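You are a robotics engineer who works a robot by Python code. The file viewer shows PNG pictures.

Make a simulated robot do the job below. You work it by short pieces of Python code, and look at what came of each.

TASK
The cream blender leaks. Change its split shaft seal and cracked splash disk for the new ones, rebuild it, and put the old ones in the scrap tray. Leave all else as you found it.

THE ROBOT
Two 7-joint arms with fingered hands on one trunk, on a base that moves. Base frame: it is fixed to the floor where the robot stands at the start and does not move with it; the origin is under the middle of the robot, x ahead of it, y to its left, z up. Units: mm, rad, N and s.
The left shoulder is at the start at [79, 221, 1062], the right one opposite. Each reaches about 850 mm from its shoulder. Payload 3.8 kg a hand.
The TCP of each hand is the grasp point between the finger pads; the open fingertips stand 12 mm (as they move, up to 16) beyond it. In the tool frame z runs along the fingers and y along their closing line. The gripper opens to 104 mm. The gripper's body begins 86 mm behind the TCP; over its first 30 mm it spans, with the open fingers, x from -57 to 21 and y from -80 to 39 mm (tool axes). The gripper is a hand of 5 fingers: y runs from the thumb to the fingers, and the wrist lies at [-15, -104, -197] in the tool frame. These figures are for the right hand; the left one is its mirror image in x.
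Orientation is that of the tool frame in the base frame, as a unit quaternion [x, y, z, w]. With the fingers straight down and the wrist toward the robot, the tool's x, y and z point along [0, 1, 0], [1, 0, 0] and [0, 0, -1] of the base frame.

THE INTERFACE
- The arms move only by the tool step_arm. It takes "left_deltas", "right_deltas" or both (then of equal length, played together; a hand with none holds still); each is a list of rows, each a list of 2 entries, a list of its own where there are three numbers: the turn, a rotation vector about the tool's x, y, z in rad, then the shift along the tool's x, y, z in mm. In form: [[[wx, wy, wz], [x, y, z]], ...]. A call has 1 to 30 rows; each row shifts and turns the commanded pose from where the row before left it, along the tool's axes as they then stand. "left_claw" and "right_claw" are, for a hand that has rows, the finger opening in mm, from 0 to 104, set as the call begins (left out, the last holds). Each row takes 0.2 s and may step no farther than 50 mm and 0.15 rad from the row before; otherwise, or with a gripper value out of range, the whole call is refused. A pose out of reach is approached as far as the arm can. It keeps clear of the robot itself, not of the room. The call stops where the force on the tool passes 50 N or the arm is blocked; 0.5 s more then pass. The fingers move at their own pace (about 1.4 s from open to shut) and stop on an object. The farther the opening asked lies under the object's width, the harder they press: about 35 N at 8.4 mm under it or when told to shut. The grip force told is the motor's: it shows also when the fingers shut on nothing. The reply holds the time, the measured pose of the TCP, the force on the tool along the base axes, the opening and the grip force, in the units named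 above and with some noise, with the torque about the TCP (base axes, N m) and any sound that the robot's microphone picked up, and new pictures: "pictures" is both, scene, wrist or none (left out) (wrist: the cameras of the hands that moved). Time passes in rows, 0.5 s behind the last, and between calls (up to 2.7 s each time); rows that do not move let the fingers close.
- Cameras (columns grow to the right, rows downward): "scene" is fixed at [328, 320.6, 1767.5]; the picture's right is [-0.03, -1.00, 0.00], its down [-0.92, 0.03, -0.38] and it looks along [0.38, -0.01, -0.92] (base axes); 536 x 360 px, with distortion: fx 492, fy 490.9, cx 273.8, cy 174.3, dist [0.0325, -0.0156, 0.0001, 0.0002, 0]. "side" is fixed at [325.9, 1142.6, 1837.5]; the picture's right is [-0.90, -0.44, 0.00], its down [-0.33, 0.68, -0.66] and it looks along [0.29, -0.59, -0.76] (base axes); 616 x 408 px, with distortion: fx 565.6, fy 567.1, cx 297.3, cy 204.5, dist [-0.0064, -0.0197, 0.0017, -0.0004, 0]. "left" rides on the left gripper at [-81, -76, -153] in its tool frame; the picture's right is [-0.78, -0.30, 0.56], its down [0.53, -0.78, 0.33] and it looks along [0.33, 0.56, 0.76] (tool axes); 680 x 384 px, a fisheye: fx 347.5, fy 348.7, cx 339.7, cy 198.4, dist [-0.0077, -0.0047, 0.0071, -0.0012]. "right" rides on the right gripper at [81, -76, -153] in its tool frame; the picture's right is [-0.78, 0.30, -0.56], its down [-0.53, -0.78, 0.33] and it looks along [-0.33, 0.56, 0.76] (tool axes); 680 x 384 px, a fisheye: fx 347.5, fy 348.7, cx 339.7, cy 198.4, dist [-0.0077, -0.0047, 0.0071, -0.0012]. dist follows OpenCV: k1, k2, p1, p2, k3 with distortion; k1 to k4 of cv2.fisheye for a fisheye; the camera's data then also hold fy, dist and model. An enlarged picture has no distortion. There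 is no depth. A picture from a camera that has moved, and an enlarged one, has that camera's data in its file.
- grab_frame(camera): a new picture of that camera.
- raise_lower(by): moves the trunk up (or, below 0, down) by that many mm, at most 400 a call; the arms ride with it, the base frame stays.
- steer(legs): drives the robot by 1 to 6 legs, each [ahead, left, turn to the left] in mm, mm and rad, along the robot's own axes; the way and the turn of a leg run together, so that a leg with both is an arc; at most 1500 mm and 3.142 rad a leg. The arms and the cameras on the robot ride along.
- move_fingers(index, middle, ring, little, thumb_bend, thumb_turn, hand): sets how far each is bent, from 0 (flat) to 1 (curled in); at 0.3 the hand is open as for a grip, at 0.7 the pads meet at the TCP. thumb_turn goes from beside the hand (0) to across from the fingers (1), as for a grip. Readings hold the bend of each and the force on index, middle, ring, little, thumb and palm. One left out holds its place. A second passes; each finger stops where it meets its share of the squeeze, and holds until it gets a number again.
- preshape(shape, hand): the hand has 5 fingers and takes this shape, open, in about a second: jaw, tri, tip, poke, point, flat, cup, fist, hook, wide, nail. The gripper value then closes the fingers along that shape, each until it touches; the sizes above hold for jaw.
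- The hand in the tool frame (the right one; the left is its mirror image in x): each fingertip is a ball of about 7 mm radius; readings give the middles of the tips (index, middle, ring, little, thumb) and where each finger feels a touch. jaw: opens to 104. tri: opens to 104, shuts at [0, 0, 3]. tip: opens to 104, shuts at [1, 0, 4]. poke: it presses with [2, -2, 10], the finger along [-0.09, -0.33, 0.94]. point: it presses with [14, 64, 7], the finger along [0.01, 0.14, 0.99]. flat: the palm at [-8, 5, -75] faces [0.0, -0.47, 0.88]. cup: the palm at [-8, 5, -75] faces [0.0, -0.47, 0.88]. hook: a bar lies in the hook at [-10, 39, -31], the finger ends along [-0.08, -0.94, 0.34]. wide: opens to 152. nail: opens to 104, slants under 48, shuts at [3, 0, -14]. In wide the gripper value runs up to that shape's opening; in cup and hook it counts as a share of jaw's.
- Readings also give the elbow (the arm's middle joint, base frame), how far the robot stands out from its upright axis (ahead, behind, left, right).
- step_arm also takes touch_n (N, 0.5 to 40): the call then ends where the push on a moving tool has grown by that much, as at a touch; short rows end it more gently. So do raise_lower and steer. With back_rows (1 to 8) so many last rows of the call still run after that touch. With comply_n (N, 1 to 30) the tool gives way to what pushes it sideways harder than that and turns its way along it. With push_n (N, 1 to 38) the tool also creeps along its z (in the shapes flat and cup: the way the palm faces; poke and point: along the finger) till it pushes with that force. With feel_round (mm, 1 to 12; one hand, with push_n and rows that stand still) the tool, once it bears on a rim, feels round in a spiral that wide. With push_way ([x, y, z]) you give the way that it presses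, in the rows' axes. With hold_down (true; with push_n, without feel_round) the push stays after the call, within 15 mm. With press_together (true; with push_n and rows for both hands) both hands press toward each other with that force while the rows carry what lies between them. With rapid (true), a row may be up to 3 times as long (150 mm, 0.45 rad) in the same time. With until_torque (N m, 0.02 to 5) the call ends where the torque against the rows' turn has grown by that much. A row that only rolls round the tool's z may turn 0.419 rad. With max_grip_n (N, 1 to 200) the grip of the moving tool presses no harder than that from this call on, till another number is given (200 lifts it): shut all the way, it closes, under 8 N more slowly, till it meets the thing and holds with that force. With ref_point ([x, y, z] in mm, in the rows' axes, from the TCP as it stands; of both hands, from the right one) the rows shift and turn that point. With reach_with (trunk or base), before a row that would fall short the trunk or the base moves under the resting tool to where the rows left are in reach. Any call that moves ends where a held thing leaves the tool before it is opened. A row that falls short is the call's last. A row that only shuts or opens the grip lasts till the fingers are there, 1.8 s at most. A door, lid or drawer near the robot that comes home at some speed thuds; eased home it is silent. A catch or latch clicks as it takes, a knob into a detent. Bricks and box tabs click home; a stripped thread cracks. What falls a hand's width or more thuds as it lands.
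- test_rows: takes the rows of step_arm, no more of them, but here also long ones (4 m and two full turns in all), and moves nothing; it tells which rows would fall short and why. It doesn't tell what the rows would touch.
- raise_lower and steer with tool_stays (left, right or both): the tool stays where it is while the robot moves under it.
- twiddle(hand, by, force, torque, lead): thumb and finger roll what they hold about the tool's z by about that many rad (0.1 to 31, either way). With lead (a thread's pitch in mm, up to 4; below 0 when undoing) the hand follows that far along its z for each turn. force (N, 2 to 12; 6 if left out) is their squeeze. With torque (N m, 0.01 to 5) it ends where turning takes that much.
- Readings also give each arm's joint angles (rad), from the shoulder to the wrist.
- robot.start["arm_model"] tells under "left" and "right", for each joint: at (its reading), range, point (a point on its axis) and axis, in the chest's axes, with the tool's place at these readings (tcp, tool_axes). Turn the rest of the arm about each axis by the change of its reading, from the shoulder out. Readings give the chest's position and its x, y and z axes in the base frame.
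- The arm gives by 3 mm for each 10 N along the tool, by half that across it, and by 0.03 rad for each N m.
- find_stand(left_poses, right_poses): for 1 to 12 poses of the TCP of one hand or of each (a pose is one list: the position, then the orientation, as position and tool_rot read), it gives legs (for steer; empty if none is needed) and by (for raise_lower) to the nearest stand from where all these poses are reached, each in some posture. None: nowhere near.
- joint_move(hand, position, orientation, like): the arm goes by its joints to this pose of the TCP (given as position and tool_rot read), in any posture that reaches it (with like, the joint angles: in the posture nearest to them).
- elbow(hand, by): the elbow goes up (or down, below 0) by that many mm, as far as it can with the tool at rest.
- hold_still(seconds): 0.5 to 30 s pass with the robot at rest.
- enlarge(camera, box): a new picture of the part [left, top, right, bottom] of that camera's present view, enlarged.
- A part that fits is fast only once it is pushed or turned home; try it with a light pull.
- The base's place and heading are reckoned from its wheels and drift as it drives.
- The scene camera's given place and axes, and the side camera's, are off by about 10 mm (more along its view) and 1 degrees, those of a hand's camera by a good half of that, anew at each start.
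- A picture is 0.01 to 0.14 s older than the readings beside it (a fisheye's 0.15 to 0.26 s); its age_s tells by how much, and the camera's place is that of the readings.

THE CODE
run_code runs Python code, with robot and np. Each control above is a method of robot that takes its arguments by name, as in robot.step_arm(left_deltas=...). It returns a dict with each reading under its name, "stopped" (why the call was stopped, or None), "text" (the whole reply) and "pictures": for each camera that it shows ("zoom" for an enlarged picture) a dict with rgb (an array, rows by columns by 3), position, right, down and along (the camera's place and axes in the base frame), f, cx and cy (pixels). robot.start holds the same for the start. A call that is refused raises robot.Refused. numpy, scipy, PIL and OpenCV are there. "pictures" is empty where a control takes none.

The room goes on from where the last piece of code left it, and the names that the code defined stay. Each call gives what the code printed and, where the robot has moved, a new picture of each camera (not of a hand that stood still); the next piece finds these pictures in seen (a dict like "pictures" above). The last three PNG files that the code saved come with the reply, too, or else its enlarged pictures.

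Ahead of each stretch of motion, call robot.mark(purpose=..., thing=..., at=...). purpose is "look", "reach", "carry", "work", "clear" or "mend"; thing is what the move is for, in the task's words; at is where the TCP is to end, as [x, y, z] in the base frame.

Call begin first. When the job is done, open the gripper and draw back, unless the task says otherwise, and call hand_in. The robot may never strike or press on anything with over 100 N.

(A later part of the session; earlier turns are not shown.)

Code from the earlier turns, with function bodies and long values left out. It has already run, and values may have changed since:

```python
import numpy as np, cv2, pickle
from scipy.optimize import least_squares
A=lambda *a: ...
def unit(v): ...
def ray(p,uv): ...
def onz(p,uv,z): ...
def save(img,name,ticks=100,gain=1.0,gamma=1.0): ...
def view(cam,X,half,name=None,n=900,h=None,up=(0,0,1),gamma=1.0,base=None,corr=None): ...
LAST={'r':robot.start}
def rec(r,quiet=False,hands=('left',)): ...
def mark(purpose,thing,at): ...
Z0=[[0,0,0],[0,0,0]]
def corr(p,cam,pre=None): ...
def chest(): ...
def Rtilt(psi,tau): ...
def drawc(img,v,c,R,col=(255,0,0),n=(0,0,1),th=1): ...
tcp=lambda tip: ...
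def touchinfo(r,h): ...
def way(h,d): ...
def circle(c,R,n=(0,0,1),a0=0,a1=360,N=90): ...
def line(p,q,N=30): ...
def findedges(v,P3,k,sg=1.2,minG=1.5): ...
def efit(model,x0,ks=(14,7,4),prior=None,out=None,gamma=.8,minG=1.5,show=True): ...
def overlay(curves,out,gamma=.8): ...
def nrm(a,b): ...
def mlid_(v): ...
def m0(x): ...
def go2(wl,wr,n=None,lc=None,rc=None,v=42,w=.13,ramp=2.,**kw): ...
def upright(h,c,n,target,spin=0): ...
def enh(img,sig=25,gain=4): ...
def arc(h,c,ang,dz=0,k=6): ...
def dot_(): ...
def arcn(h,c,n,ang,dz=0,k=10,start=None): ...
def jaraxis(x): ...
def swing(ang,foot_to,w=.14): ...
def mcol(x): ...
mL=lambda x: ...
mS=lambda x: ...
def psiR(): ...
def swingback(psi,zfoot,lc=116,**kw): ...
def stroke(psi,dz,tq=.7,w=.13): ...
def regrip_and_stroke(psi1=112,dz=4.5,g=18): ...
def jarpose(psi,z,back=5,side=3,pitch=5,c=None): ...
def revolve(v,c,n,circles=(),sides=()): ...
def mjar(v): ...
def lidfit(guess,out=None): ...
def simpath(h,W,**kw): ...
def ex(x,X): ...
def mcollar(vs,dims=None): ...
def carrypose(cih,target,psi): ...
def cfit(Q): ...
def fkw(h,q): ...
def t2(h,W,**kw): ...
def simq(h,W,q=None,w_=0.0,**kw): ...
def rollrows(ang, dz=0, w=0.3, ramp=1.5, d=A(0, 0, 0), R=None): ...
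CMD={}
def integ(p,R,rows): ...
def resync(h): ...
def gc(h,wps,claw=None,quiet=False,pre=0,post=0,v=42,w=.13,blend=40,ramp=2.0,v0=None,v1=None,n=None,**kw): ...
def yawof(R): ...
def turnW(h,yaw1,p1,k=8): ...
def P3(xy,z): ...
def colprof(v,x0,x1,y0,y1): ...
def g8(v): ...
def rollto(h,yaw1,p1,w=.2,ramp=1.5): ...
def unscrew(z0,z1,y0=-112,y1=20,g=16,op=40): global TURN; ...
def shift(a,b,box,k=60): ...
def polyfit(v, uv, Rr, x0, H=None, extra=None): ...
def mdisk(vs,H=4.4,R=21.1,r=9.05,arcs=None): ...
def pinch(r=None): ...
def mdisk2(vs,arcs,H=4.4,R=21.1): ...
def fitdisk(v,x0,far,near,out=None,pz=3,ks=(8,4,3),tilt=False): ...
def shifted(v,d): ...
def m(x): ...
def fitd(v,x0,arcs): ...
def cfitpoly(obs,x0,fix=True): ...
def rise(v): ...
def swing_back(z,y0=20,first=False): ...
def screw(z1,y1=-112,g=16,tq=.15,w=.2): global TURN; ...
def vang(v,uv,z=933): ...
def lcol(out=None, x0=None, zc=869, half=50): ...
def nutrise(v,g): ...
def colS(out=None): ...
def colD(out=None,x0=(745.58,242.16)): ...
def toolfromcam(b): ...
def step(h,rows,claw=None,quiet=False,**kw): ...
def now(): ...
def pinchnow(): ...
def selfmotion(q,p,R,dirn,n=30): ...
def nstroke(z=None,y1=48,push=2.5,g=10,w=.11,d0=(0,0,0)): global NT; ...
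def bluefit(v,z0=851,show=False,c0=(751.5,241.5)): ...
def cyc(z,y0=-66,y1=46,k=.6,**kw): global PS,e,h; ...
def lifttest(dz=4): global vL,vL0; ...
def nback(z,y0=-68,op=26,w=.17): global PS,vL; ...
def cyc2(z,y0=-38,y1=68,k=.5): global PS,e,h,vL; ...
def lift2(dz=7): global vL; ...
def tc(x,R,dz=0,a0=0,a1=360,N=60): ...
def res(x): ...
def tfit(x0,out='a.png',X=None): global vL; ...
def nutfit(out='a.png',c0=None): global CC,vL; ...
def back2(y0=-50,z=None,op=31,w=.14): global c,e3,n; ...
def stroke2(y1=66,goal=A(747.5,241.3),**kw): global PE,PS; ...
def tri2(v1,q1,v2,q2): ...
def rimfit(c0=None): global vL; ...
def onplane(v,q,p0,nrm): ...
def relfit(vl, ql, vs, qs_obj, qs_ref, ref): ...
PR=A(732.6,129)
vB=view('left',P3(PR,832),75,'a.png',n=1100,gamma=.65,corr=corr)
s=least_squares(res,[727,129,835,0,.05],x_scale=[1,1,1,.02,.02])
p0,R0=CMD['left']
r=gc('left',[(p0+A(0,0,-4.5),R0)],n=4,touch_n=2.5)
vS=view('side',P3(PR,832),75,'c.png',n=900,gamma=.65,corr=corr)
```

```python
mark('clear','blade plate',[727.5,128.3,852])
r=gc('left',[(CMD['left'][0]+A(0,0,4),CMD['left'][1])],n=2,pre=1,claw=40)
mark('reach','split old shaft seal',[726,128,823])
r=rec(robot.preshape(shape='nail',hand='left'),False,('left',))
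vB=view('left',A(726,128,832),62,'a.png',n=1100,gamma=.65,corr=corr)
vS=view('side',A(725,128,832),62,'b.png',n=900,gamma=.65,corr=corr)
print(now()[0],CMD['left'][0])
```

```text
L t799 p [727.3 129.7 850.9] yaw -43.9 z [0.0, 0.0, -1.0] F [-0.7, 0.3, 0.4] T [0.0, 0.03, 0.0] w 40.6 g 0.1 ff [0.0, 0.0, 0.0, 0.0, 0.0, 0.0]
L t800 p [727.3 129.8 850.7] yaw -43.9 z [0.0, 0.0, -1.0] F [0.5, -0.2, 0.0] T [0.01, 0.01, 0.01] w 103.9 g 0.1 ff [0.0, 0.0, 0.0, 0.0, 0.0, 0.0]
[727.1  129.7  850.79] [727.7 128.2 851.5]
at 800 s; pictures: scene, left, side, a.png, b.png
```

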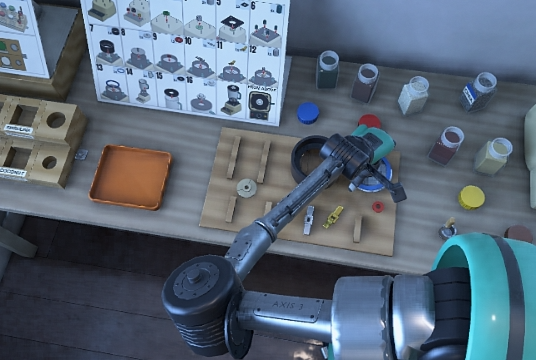

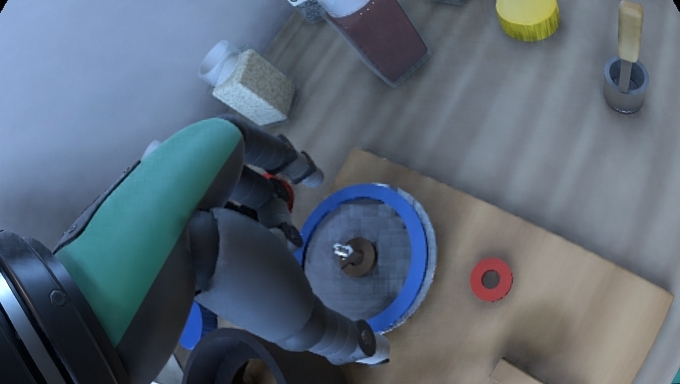

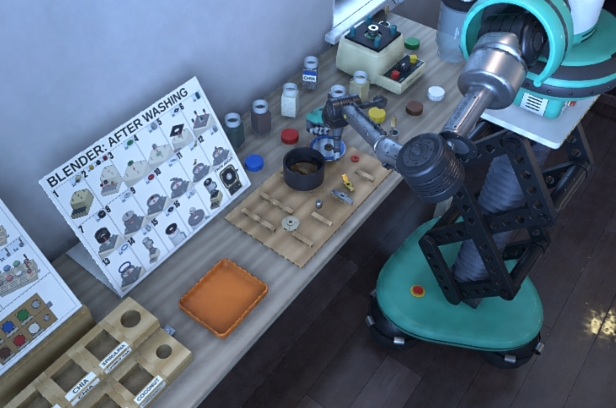

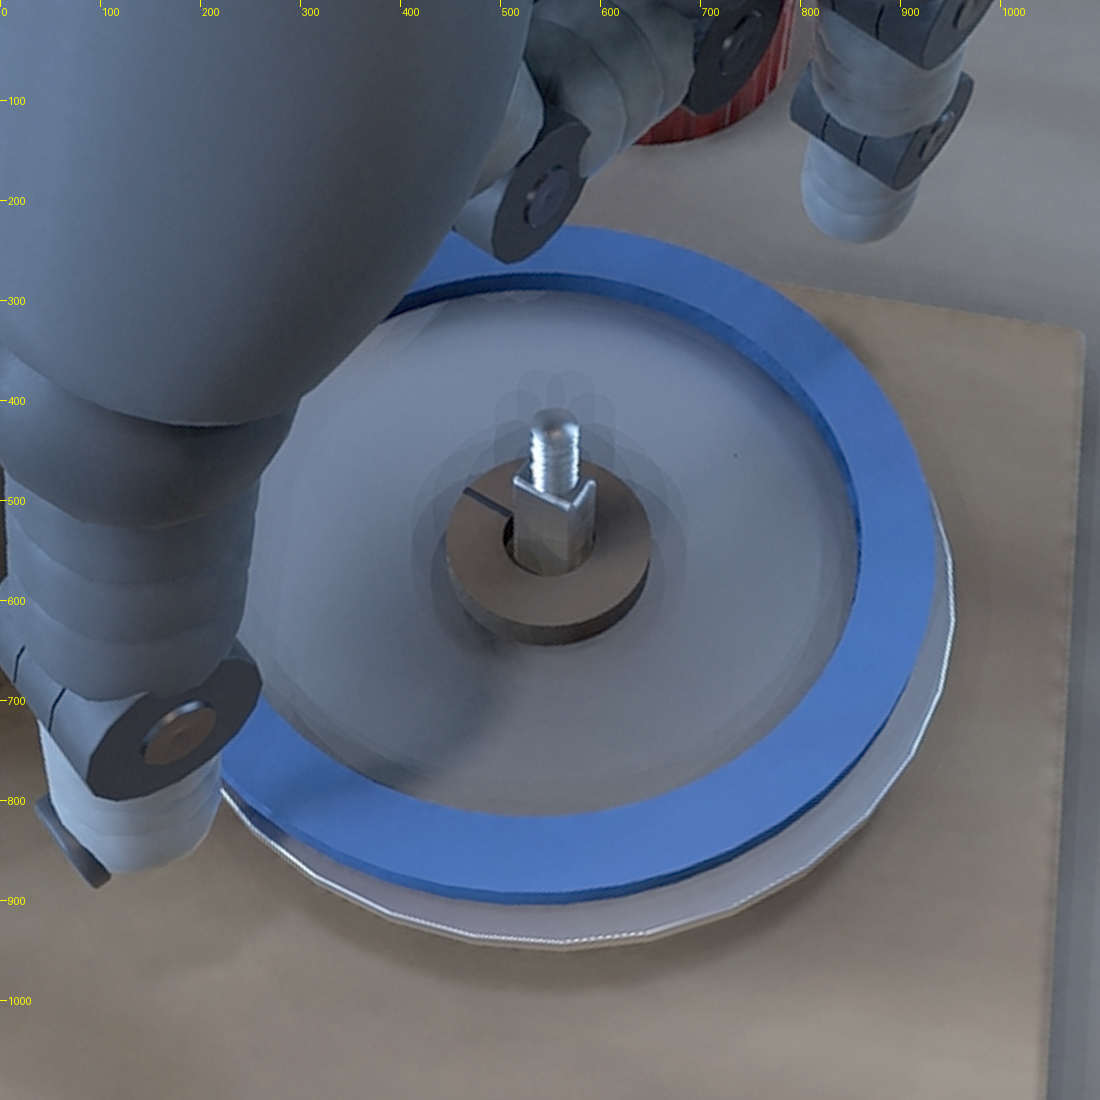

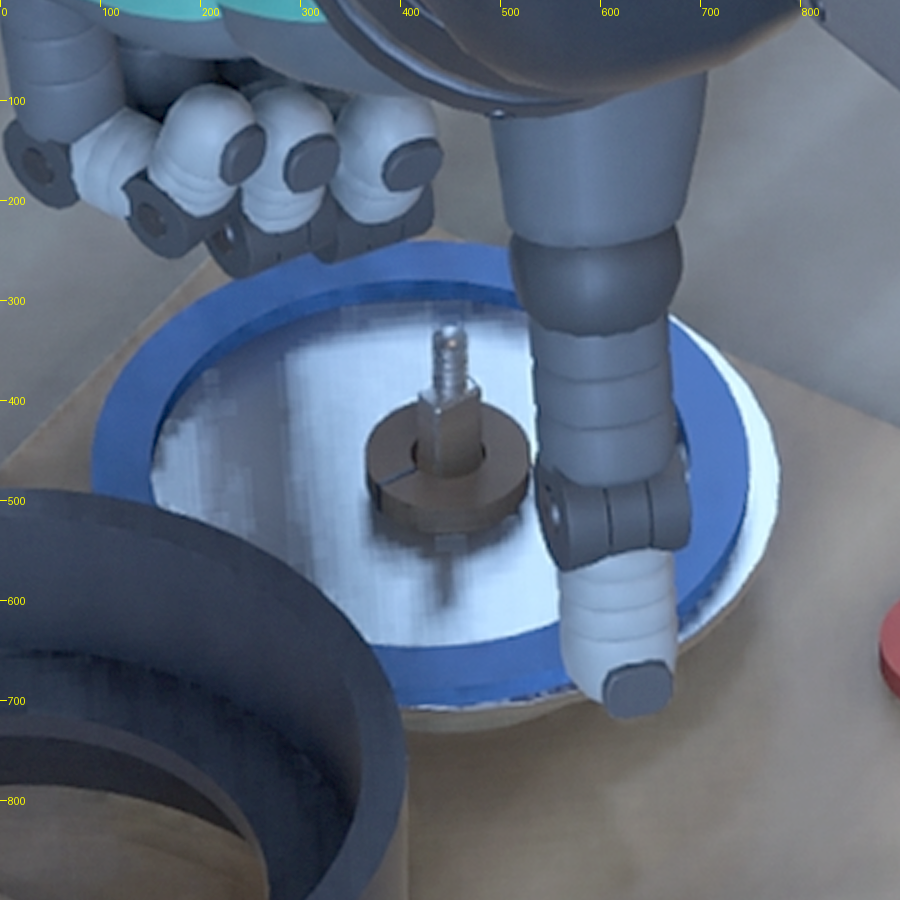

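```python
import inspect
vB=view('left',A(726,128,832),62,n=1100,gamma=.7,name='a.png',corr=corr)
vS=view('side',A(725,128,832),62,n=900,name='b.png',corr=corr)
vC=view('scene',A(700,160,825),130,n=1000,name='c.png',corr=corr)
print(CMD['left'], now()[0], LAST['r']['left_fingertips'], pinchnow())
print(LAST['r']['text'][:1500])
```

```text
(array([727.7, 128.2, 851.5]), array([[ 0.69,  0.72,  0.  ],
       [ 0.72, -0.69,  0.  ],
       [ 0.  ,  0.  , -1.  ]])) [727.1  129.7  850.79] [[0.0, 58.4, 2.2], [9.2, -4.1, -47.2], [24.3, -7.4, -55.3], [35.9, -7.6, -62.2], [0.1, -59.1, 2.1]] [726.88 129.98 848.64]
time_s: 800.3
left_position: [727.3, 129.8, 850.7]
left_tool_rot: [0.92, 0.391, 0.0, 0.0]
left_wrist_force: [0.5, -0.2, 0.0]
left_torque: [0.01, 0.01, 0.01]
left_gripper_width: 103.9
left_gripper_force: 0.1
left_shape: nail
left_bend: [0.3, 0.93, 0.95, 0.96, 0.33, 0.98]
left_finger forces: [0.0, 0.0, 0.0, 0.0, 0.0, 0.0]
left_fingertips: [[0.0, 58.4, 2.2], [9.2, -4.1, -47.2], [24.3, -7.4, -55.3], [35.9, -7.6, -62.2], [0.1, -59.1, 2.1]]
left_joint angles: [-0.37, 1.196, -0.098, 2.086, 0.984, -0.668, 0.012]
left_elbow: [418.5, 416.1, 1147.4]
right_position: [756.1, -455.1, 956.0]
right_tool_rot: [0.339, 0.931, 0.125, 0.046]
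right_wrist_force: [0.5, 0.4, -0.4]
right_torque: [0.0, 0.0, -0.01]
right_gripper_width: 9.7
right_gripper_force: 0.0
right_shape: wide
right_bend: [0.67, 0.66, 0.66, 0.66, 0.66, 1.0]
right_finger forces: [0.1, 0.0, 0.0, 0.1, 0.0, 0.0]
right_fingertips: [[6.1, 12.3, 4.6], [-11.4, 11.9, 3.7], [-26.5, 12.8, 1.8], [-42.3, 13.8, -11.9], [-0.7, -13.0, 3.3]]
right_joint angles: [-1.068, 2.431, 0.246, 1.349, -2.583, -0.789, -2.082]
right_elbow: [434.4, -515.6, 1335.3]
trunk travel left (down, up): [-333.0, 124.0]
robot x, y, heading: [295.0, -58.5, -0.24]
stands out: [602.0, 351.0, 569.0, 473.0]
chest position: [280.5, -58.7, 1261.4]
chest axes: [[0.9695, -0.2413, -0.0421], [0.2415, 0.9704, 0.0], [0.0409, -0.0102, 0.9991]]
at 800 s; pictures: a.png, b.png, c.png
```

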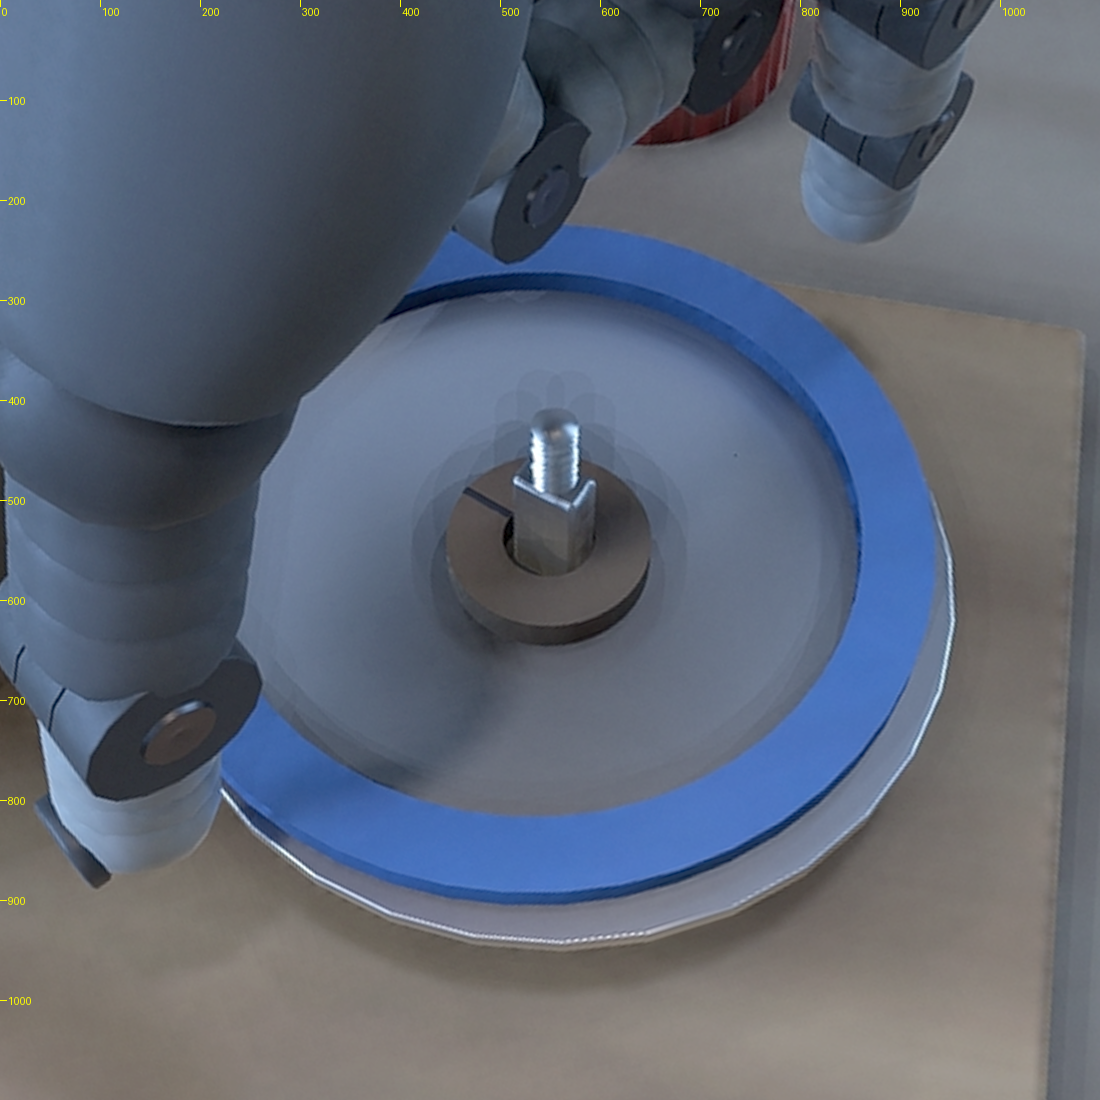

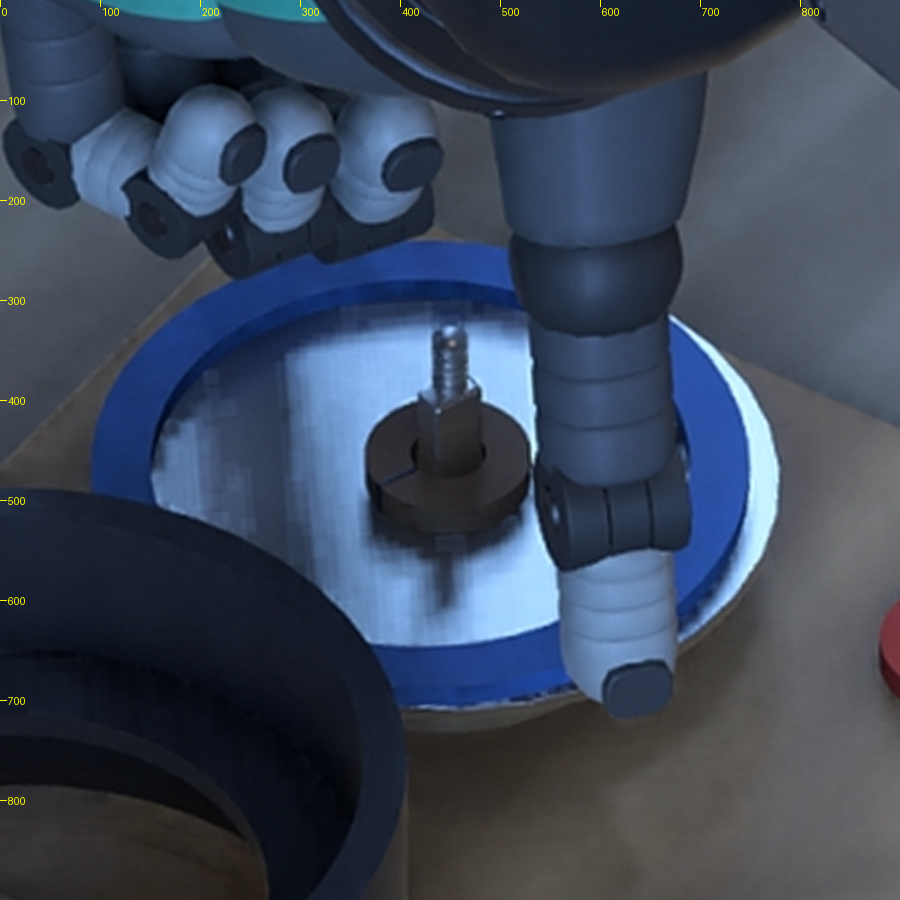

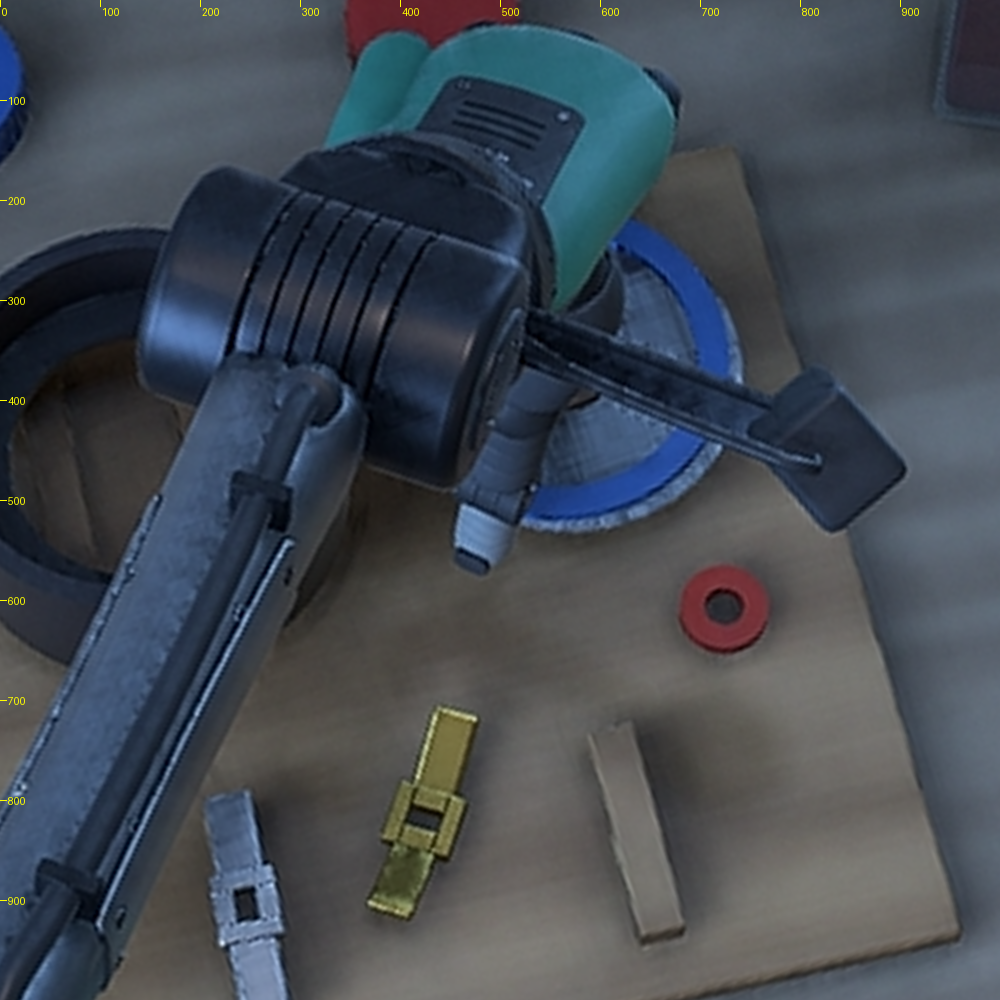

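```python
print(tri2(vB,(549,541),vS,(448,453)))
for z in (831,832.5,834): print(onz(vB,A([549.,541.])[None],z)[0], onz(vS,A([448.,453.])[None],z)[0])
im=g8(vB).copy()
c=onz(vB,A([549.,541.])[None],832.5)[0]
drawc(im,vB,c,11.45); drawc(im,vB,c,5.1); drawc(im,vB,c-A(0,0,4),11.45,col=(0,255,0)); drawc(im,vB,c-A(0,0,4),45.5,col=(0,255,0))
g=bluefit(vB,z0=832.3,c0=(730,131),show=True); drawc(im,vB,g,37.1,col=(255,255,0)); drawc(im,vB,g,45.3,col=(255,255,0))
save(im,'a.png')
```

```text
(array([725.84, 128.26, 832.25]), np.float64(1.9540718637184413))
[727.8  128.07 831.  ] [725.33 127.73 831.  ]
[726.82 128.06 832.5 ] [724.73 129.24 832.5 ]
[725.83 128.05 834.  ] [724.12 130.75 834.  ]
gasket [732.1  129.65 828.32] 64 0.11
at 800 s; pictures: a.png
```

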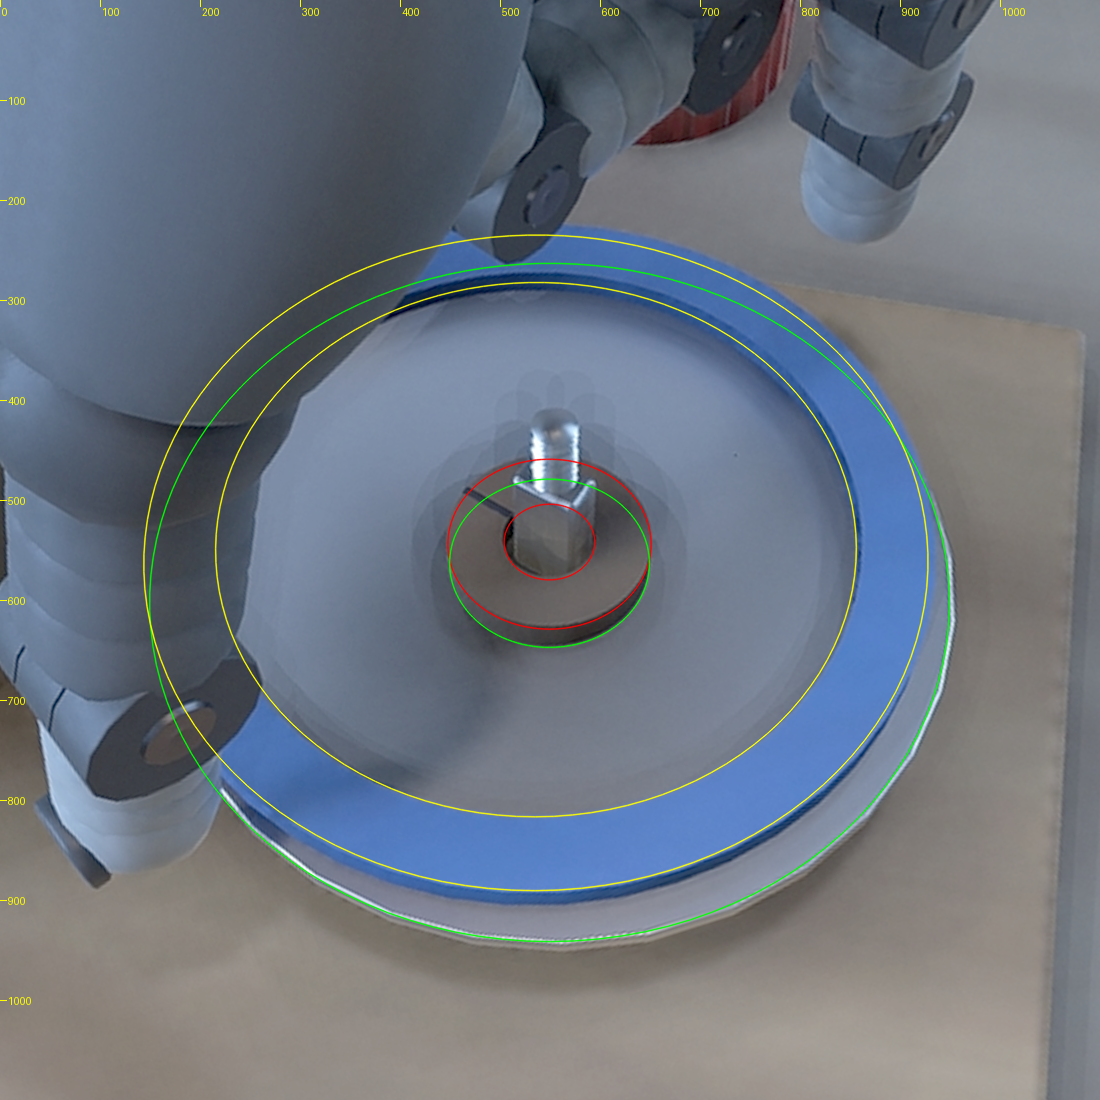

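```python
mark('reach','old split shaft seal',[728.5,128.3,823])
R=CMD['left'][1]
r=gc('left',[(A(728.6,128.2,832.5),R)],claw=33,n=6,post=1)
print(r['left_fingertips'],pinchnow())
vB=view('left',A(726,128,834),40,n=1100,gamma=.7,name='a.png',corr=corr)
vS=view('side',A(725,128,834),45,n=900,name='b.png',corr=corr,gamma=.7)
```

```text
L t802 p [728.6 129.3 831.4] yaw -43.9 z [0.0, 0.0, -1.0] F [0.0, 0.8, 0.6] T [0.0, 0.0, -0.01] w 32.9 g 0.0 ff [0.1, 0.0, 0.0, 0.0, 0.0, 0.0]
[[-2.5, 22.7, -13.8], [9.1, -4.0, -47.4], [25.2, -7.4, -55.9], [35.9, -7.6, -62.2], [-1.3, -23.6, -14.7]] [727.4  128.34 845.46]
at 802 s; pictures: scene, left, side, a.png, b.png
```

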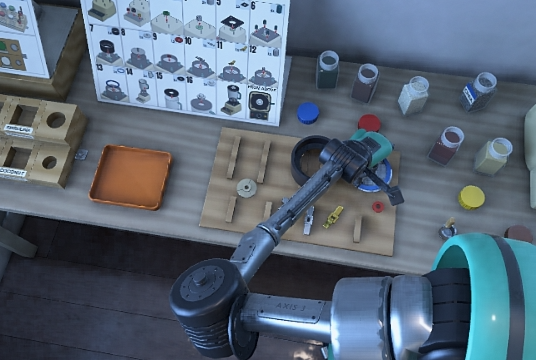

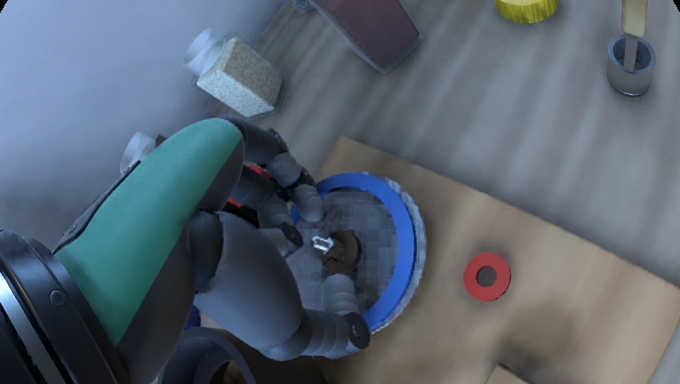

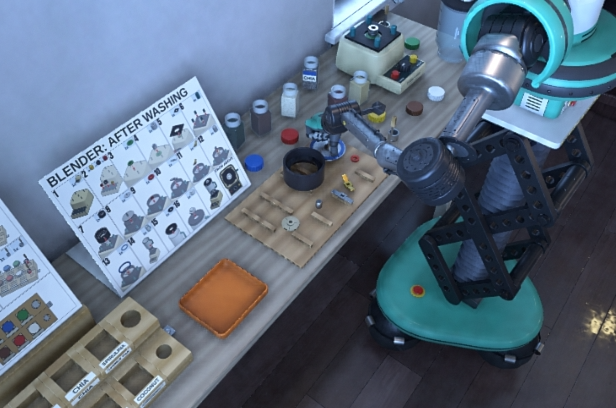

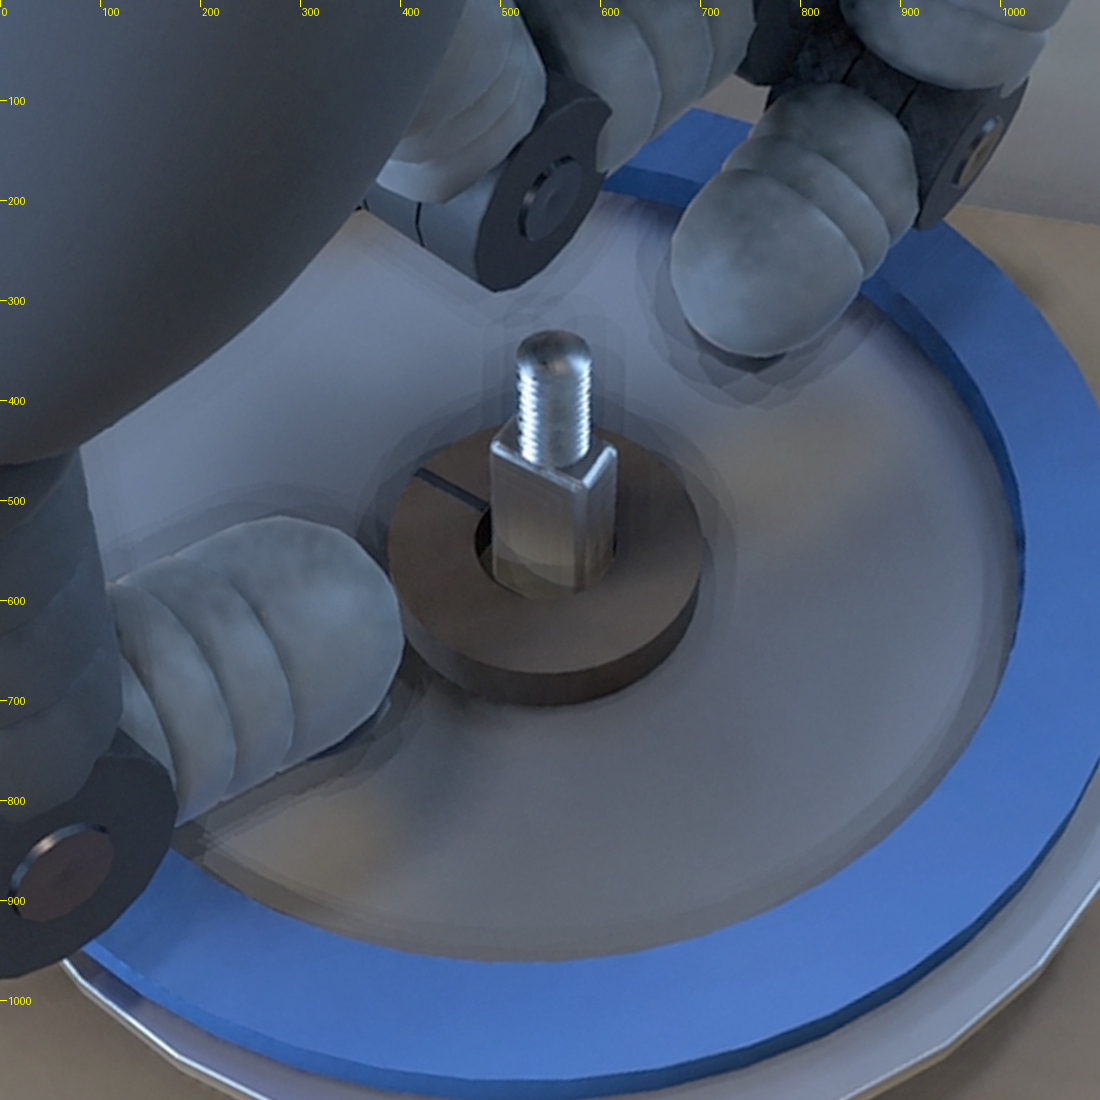

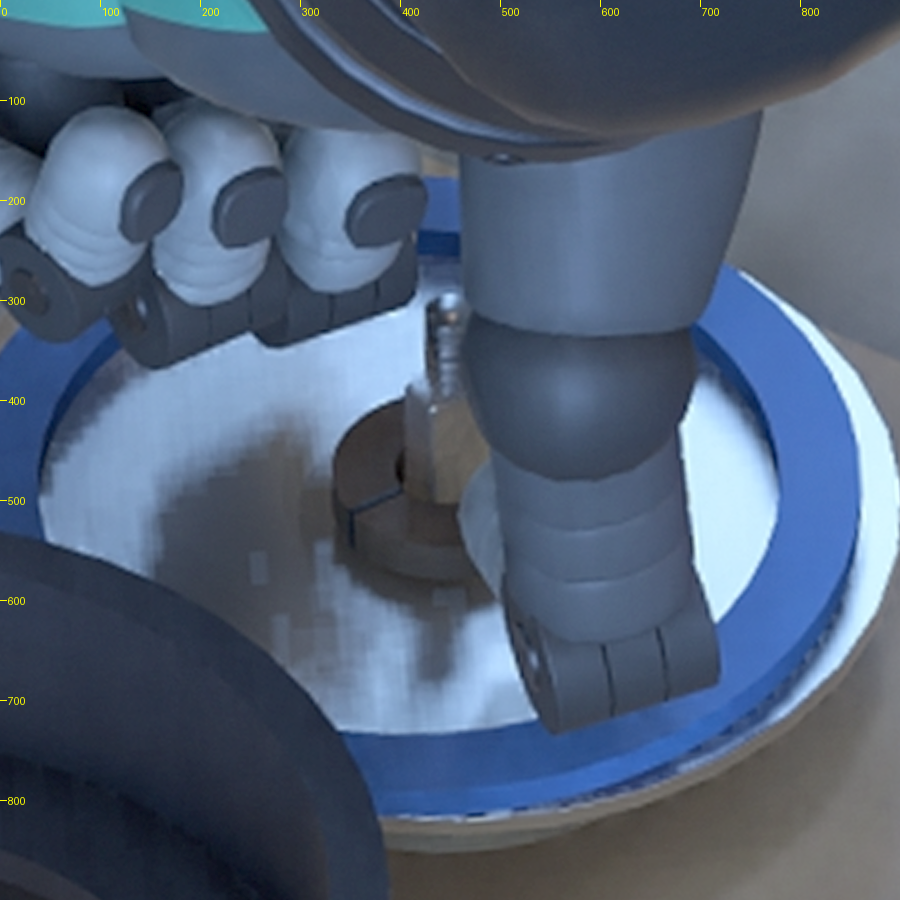

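```python
c=onz(vB,A([545.,549.])[None],832.5)[0]; p,Rn=now(); print(c,c-pinchnow(),Rn.T@(c-pinchnow()))
im=g8(vB).copy(); drawc(im,vB,c,11.45); drawc(im,vB,c-A(0,0,4),11.45,col=(0,255,0)); 
T=p+A(r['left_fingertips'])@Rn.T
for t in T[[0,4]]:
    d=unit(t-vB['position']); drawc(im,vB,t,7,n=d,col=(255,255,0))
save(im,'a.png')
def ontx(v,q,x):
    d=Rn.T@ray(v,A(q)[None]*1.)[0]; o=Rn.T@(v['position']-p); return o+d*(x-o[0])/d[0]
for x in (-8,-10,-12): print('thumb knuckle',ontx(vB,A(60,873),x),ontx(vB,A(40,975),x),'index',ontx(vB,A(983,147),x),'mid',ontx(vB,A(550,197),x+13),ontx(vB,A(500,290),x+13))
print(p)
```

```text
[727.15 128.34 832.5 ] [ -0.26  -0.   -12.96] [-0.18 -0.21 12.96]
thumb knuckle [ -8.   -47.1  -20.35] [ -8.   -50.38 -11.94] index [ -8.    39.78 -17.74] mid [  5.     7.18 -27.11] [  5.     2.26 -21.7 ]
thumb knuckle [-10.   -47.96 -24.01] [-10.   -51.15 -15.84] index [-10.    36.4  -21.48] mid [  3.     5.13 -30.03] [  3.     0.33 -24.75]
thumb knuckle [-12.   -48.83 -27.67] [-12.   -51.92 -19.75] index [-12.    33.03 -25.22] mid [  1.     3.08 -32.95] [  1.    -1.59 -27.8 ]
[729.06 129.38 831.21]
at 802 s; pictures: a.png
```

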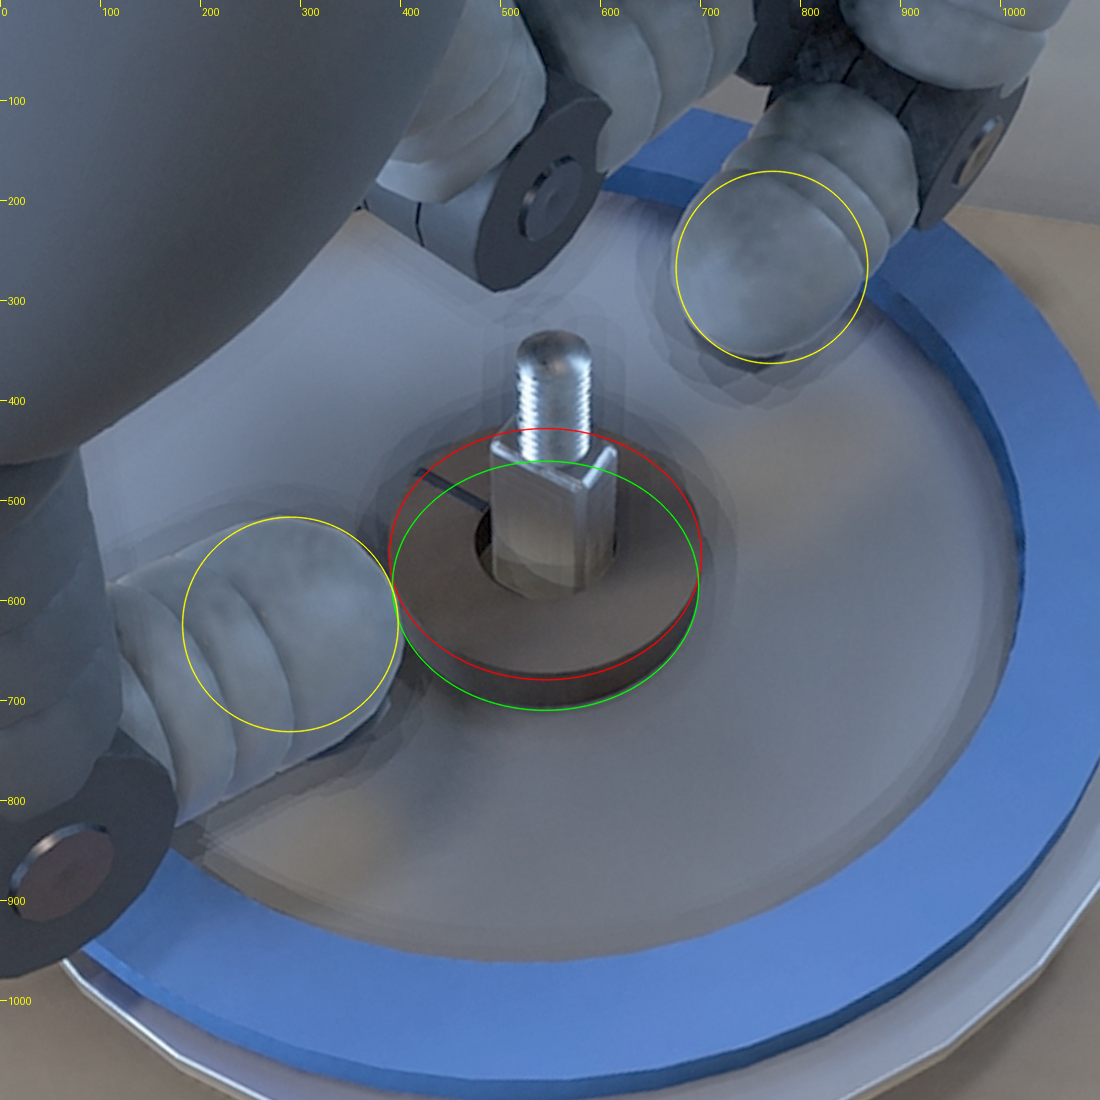

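```python
r=step('left',[[[0,0,0],[0,0,2.0]]]*2+[[[0,0,0],[0,0,1.2]]]*6,touch_n=1.5)
print(r['stopped'],r.get('left_touch'),r['left_finger forces'],r['left_fingertips'])
vB=view('left',A(726,128,834),45,n=1100,gamma=.7,name='a.png',corr=corr)
vS=view('side',A(725,128,834),55,n=900,name='b.png',corr=corr,gamma=.7)
```

```text
L t804 p [729.1 128.  823.6] yaw -43.9 z [-0.003, 0.001, -1.0] F [0.6, 1.1, 0.5] T [0.02, 0.02, 0.02] w 33.6 g 0.0 ff [0.0, 0.0, 0.0, 0.1, 0.7, 0.0]
   stopped: stopped in row 8 (left hand): the force on the tool changed by as much as was asked; the commanded pose now lies on the row's line, as far along as the tool got []
stopped in row 8 (left hand): the force on the tool changed by as much as was asked; the commanded pose now lies on the row's line, as far along as the tool got [None, None, None, None, [-0.5, -36.0, -9.6]] [0.0, 0.0, 0.0, 0.1, 0.7, 0.0] [[-2.5, 23.4, -14.1], [8.5, -4.0, -46.5], [25.0, -6.7, -55.6], [36.5, -8.8, -61.7], [-1.6, -25.5, -15.4]]
at 804 s; pictures: scene, left, side, a.png, b.png
```

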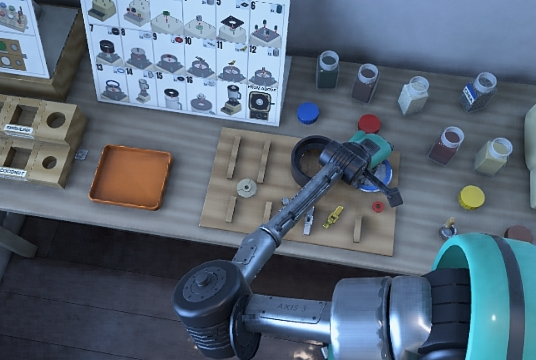

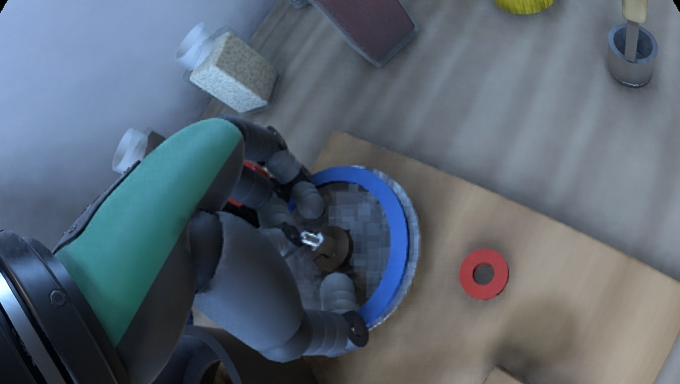

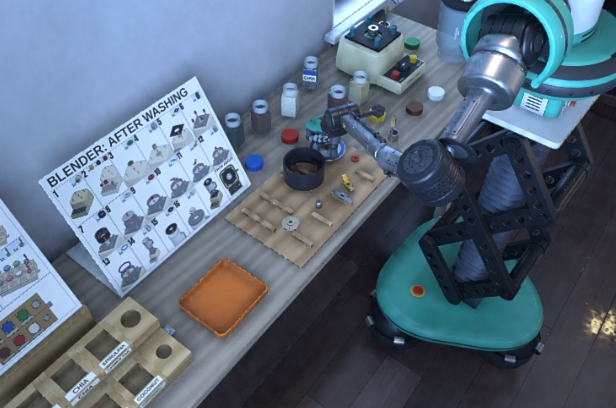

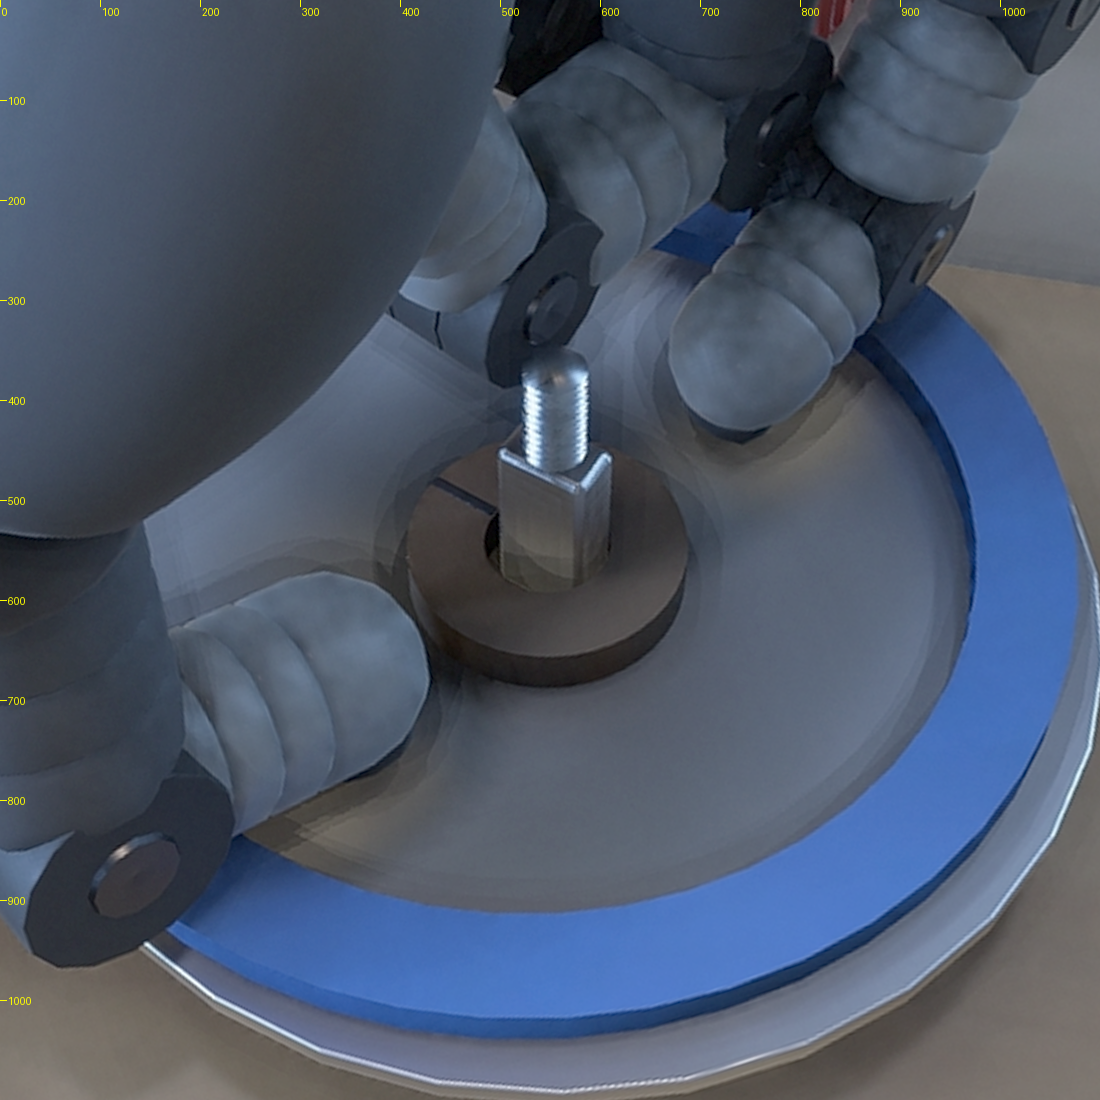

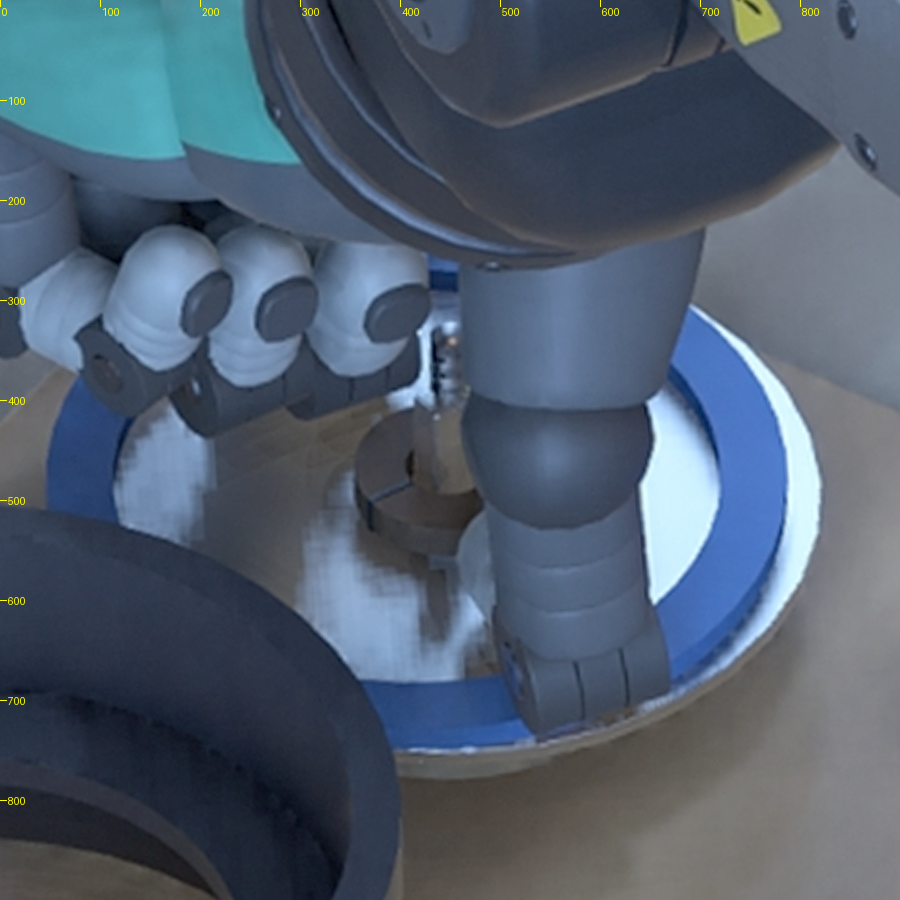

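```python
mark('work','old split shaft seal',[729,128.5,823])
r=step('left',[Z0]*4,claw=0,max_grip_n=5,push_n=2.5)
print(r['stopped'],r.get('left_touch'),r['left_finger forces'],r['left_fingertips'])
vB=view('left',A(726,128,834),45,n=1100,gamma=.7,name='a.png',corr=corr)
vS=view('side',A(725,128,834),55,n=900,name='b.png',corr=corr,gamma=.7)
```

```text
L t806 p [729.2 127.9 823.5] yaw -43.9 z [0.0, 0.0, -1.0] F [-0.3, 1.7, 2.9] T [-0.02, 0.01, -0.02] w 16.3 g 5.1 ff [5.9, 0.1, 0.0, 0.0, 6.7, 0.0]
None [[-1.3, 10.3, -8.9], None, None, None, [-4.8, -11.5, -9.7]] [5.9, 0.1, 0.0, 0.0, 6.7, 0.0] [[-3.3, 14.7, -12.8], [7.6, -3.4, -56.5], [25.7, -5.8, -63.1], [35.9, -6.9, -68.3], [-3.2, -17.4, -15.4]]
at 806 s; pictures: scene, left, side, a.png, b.png
```

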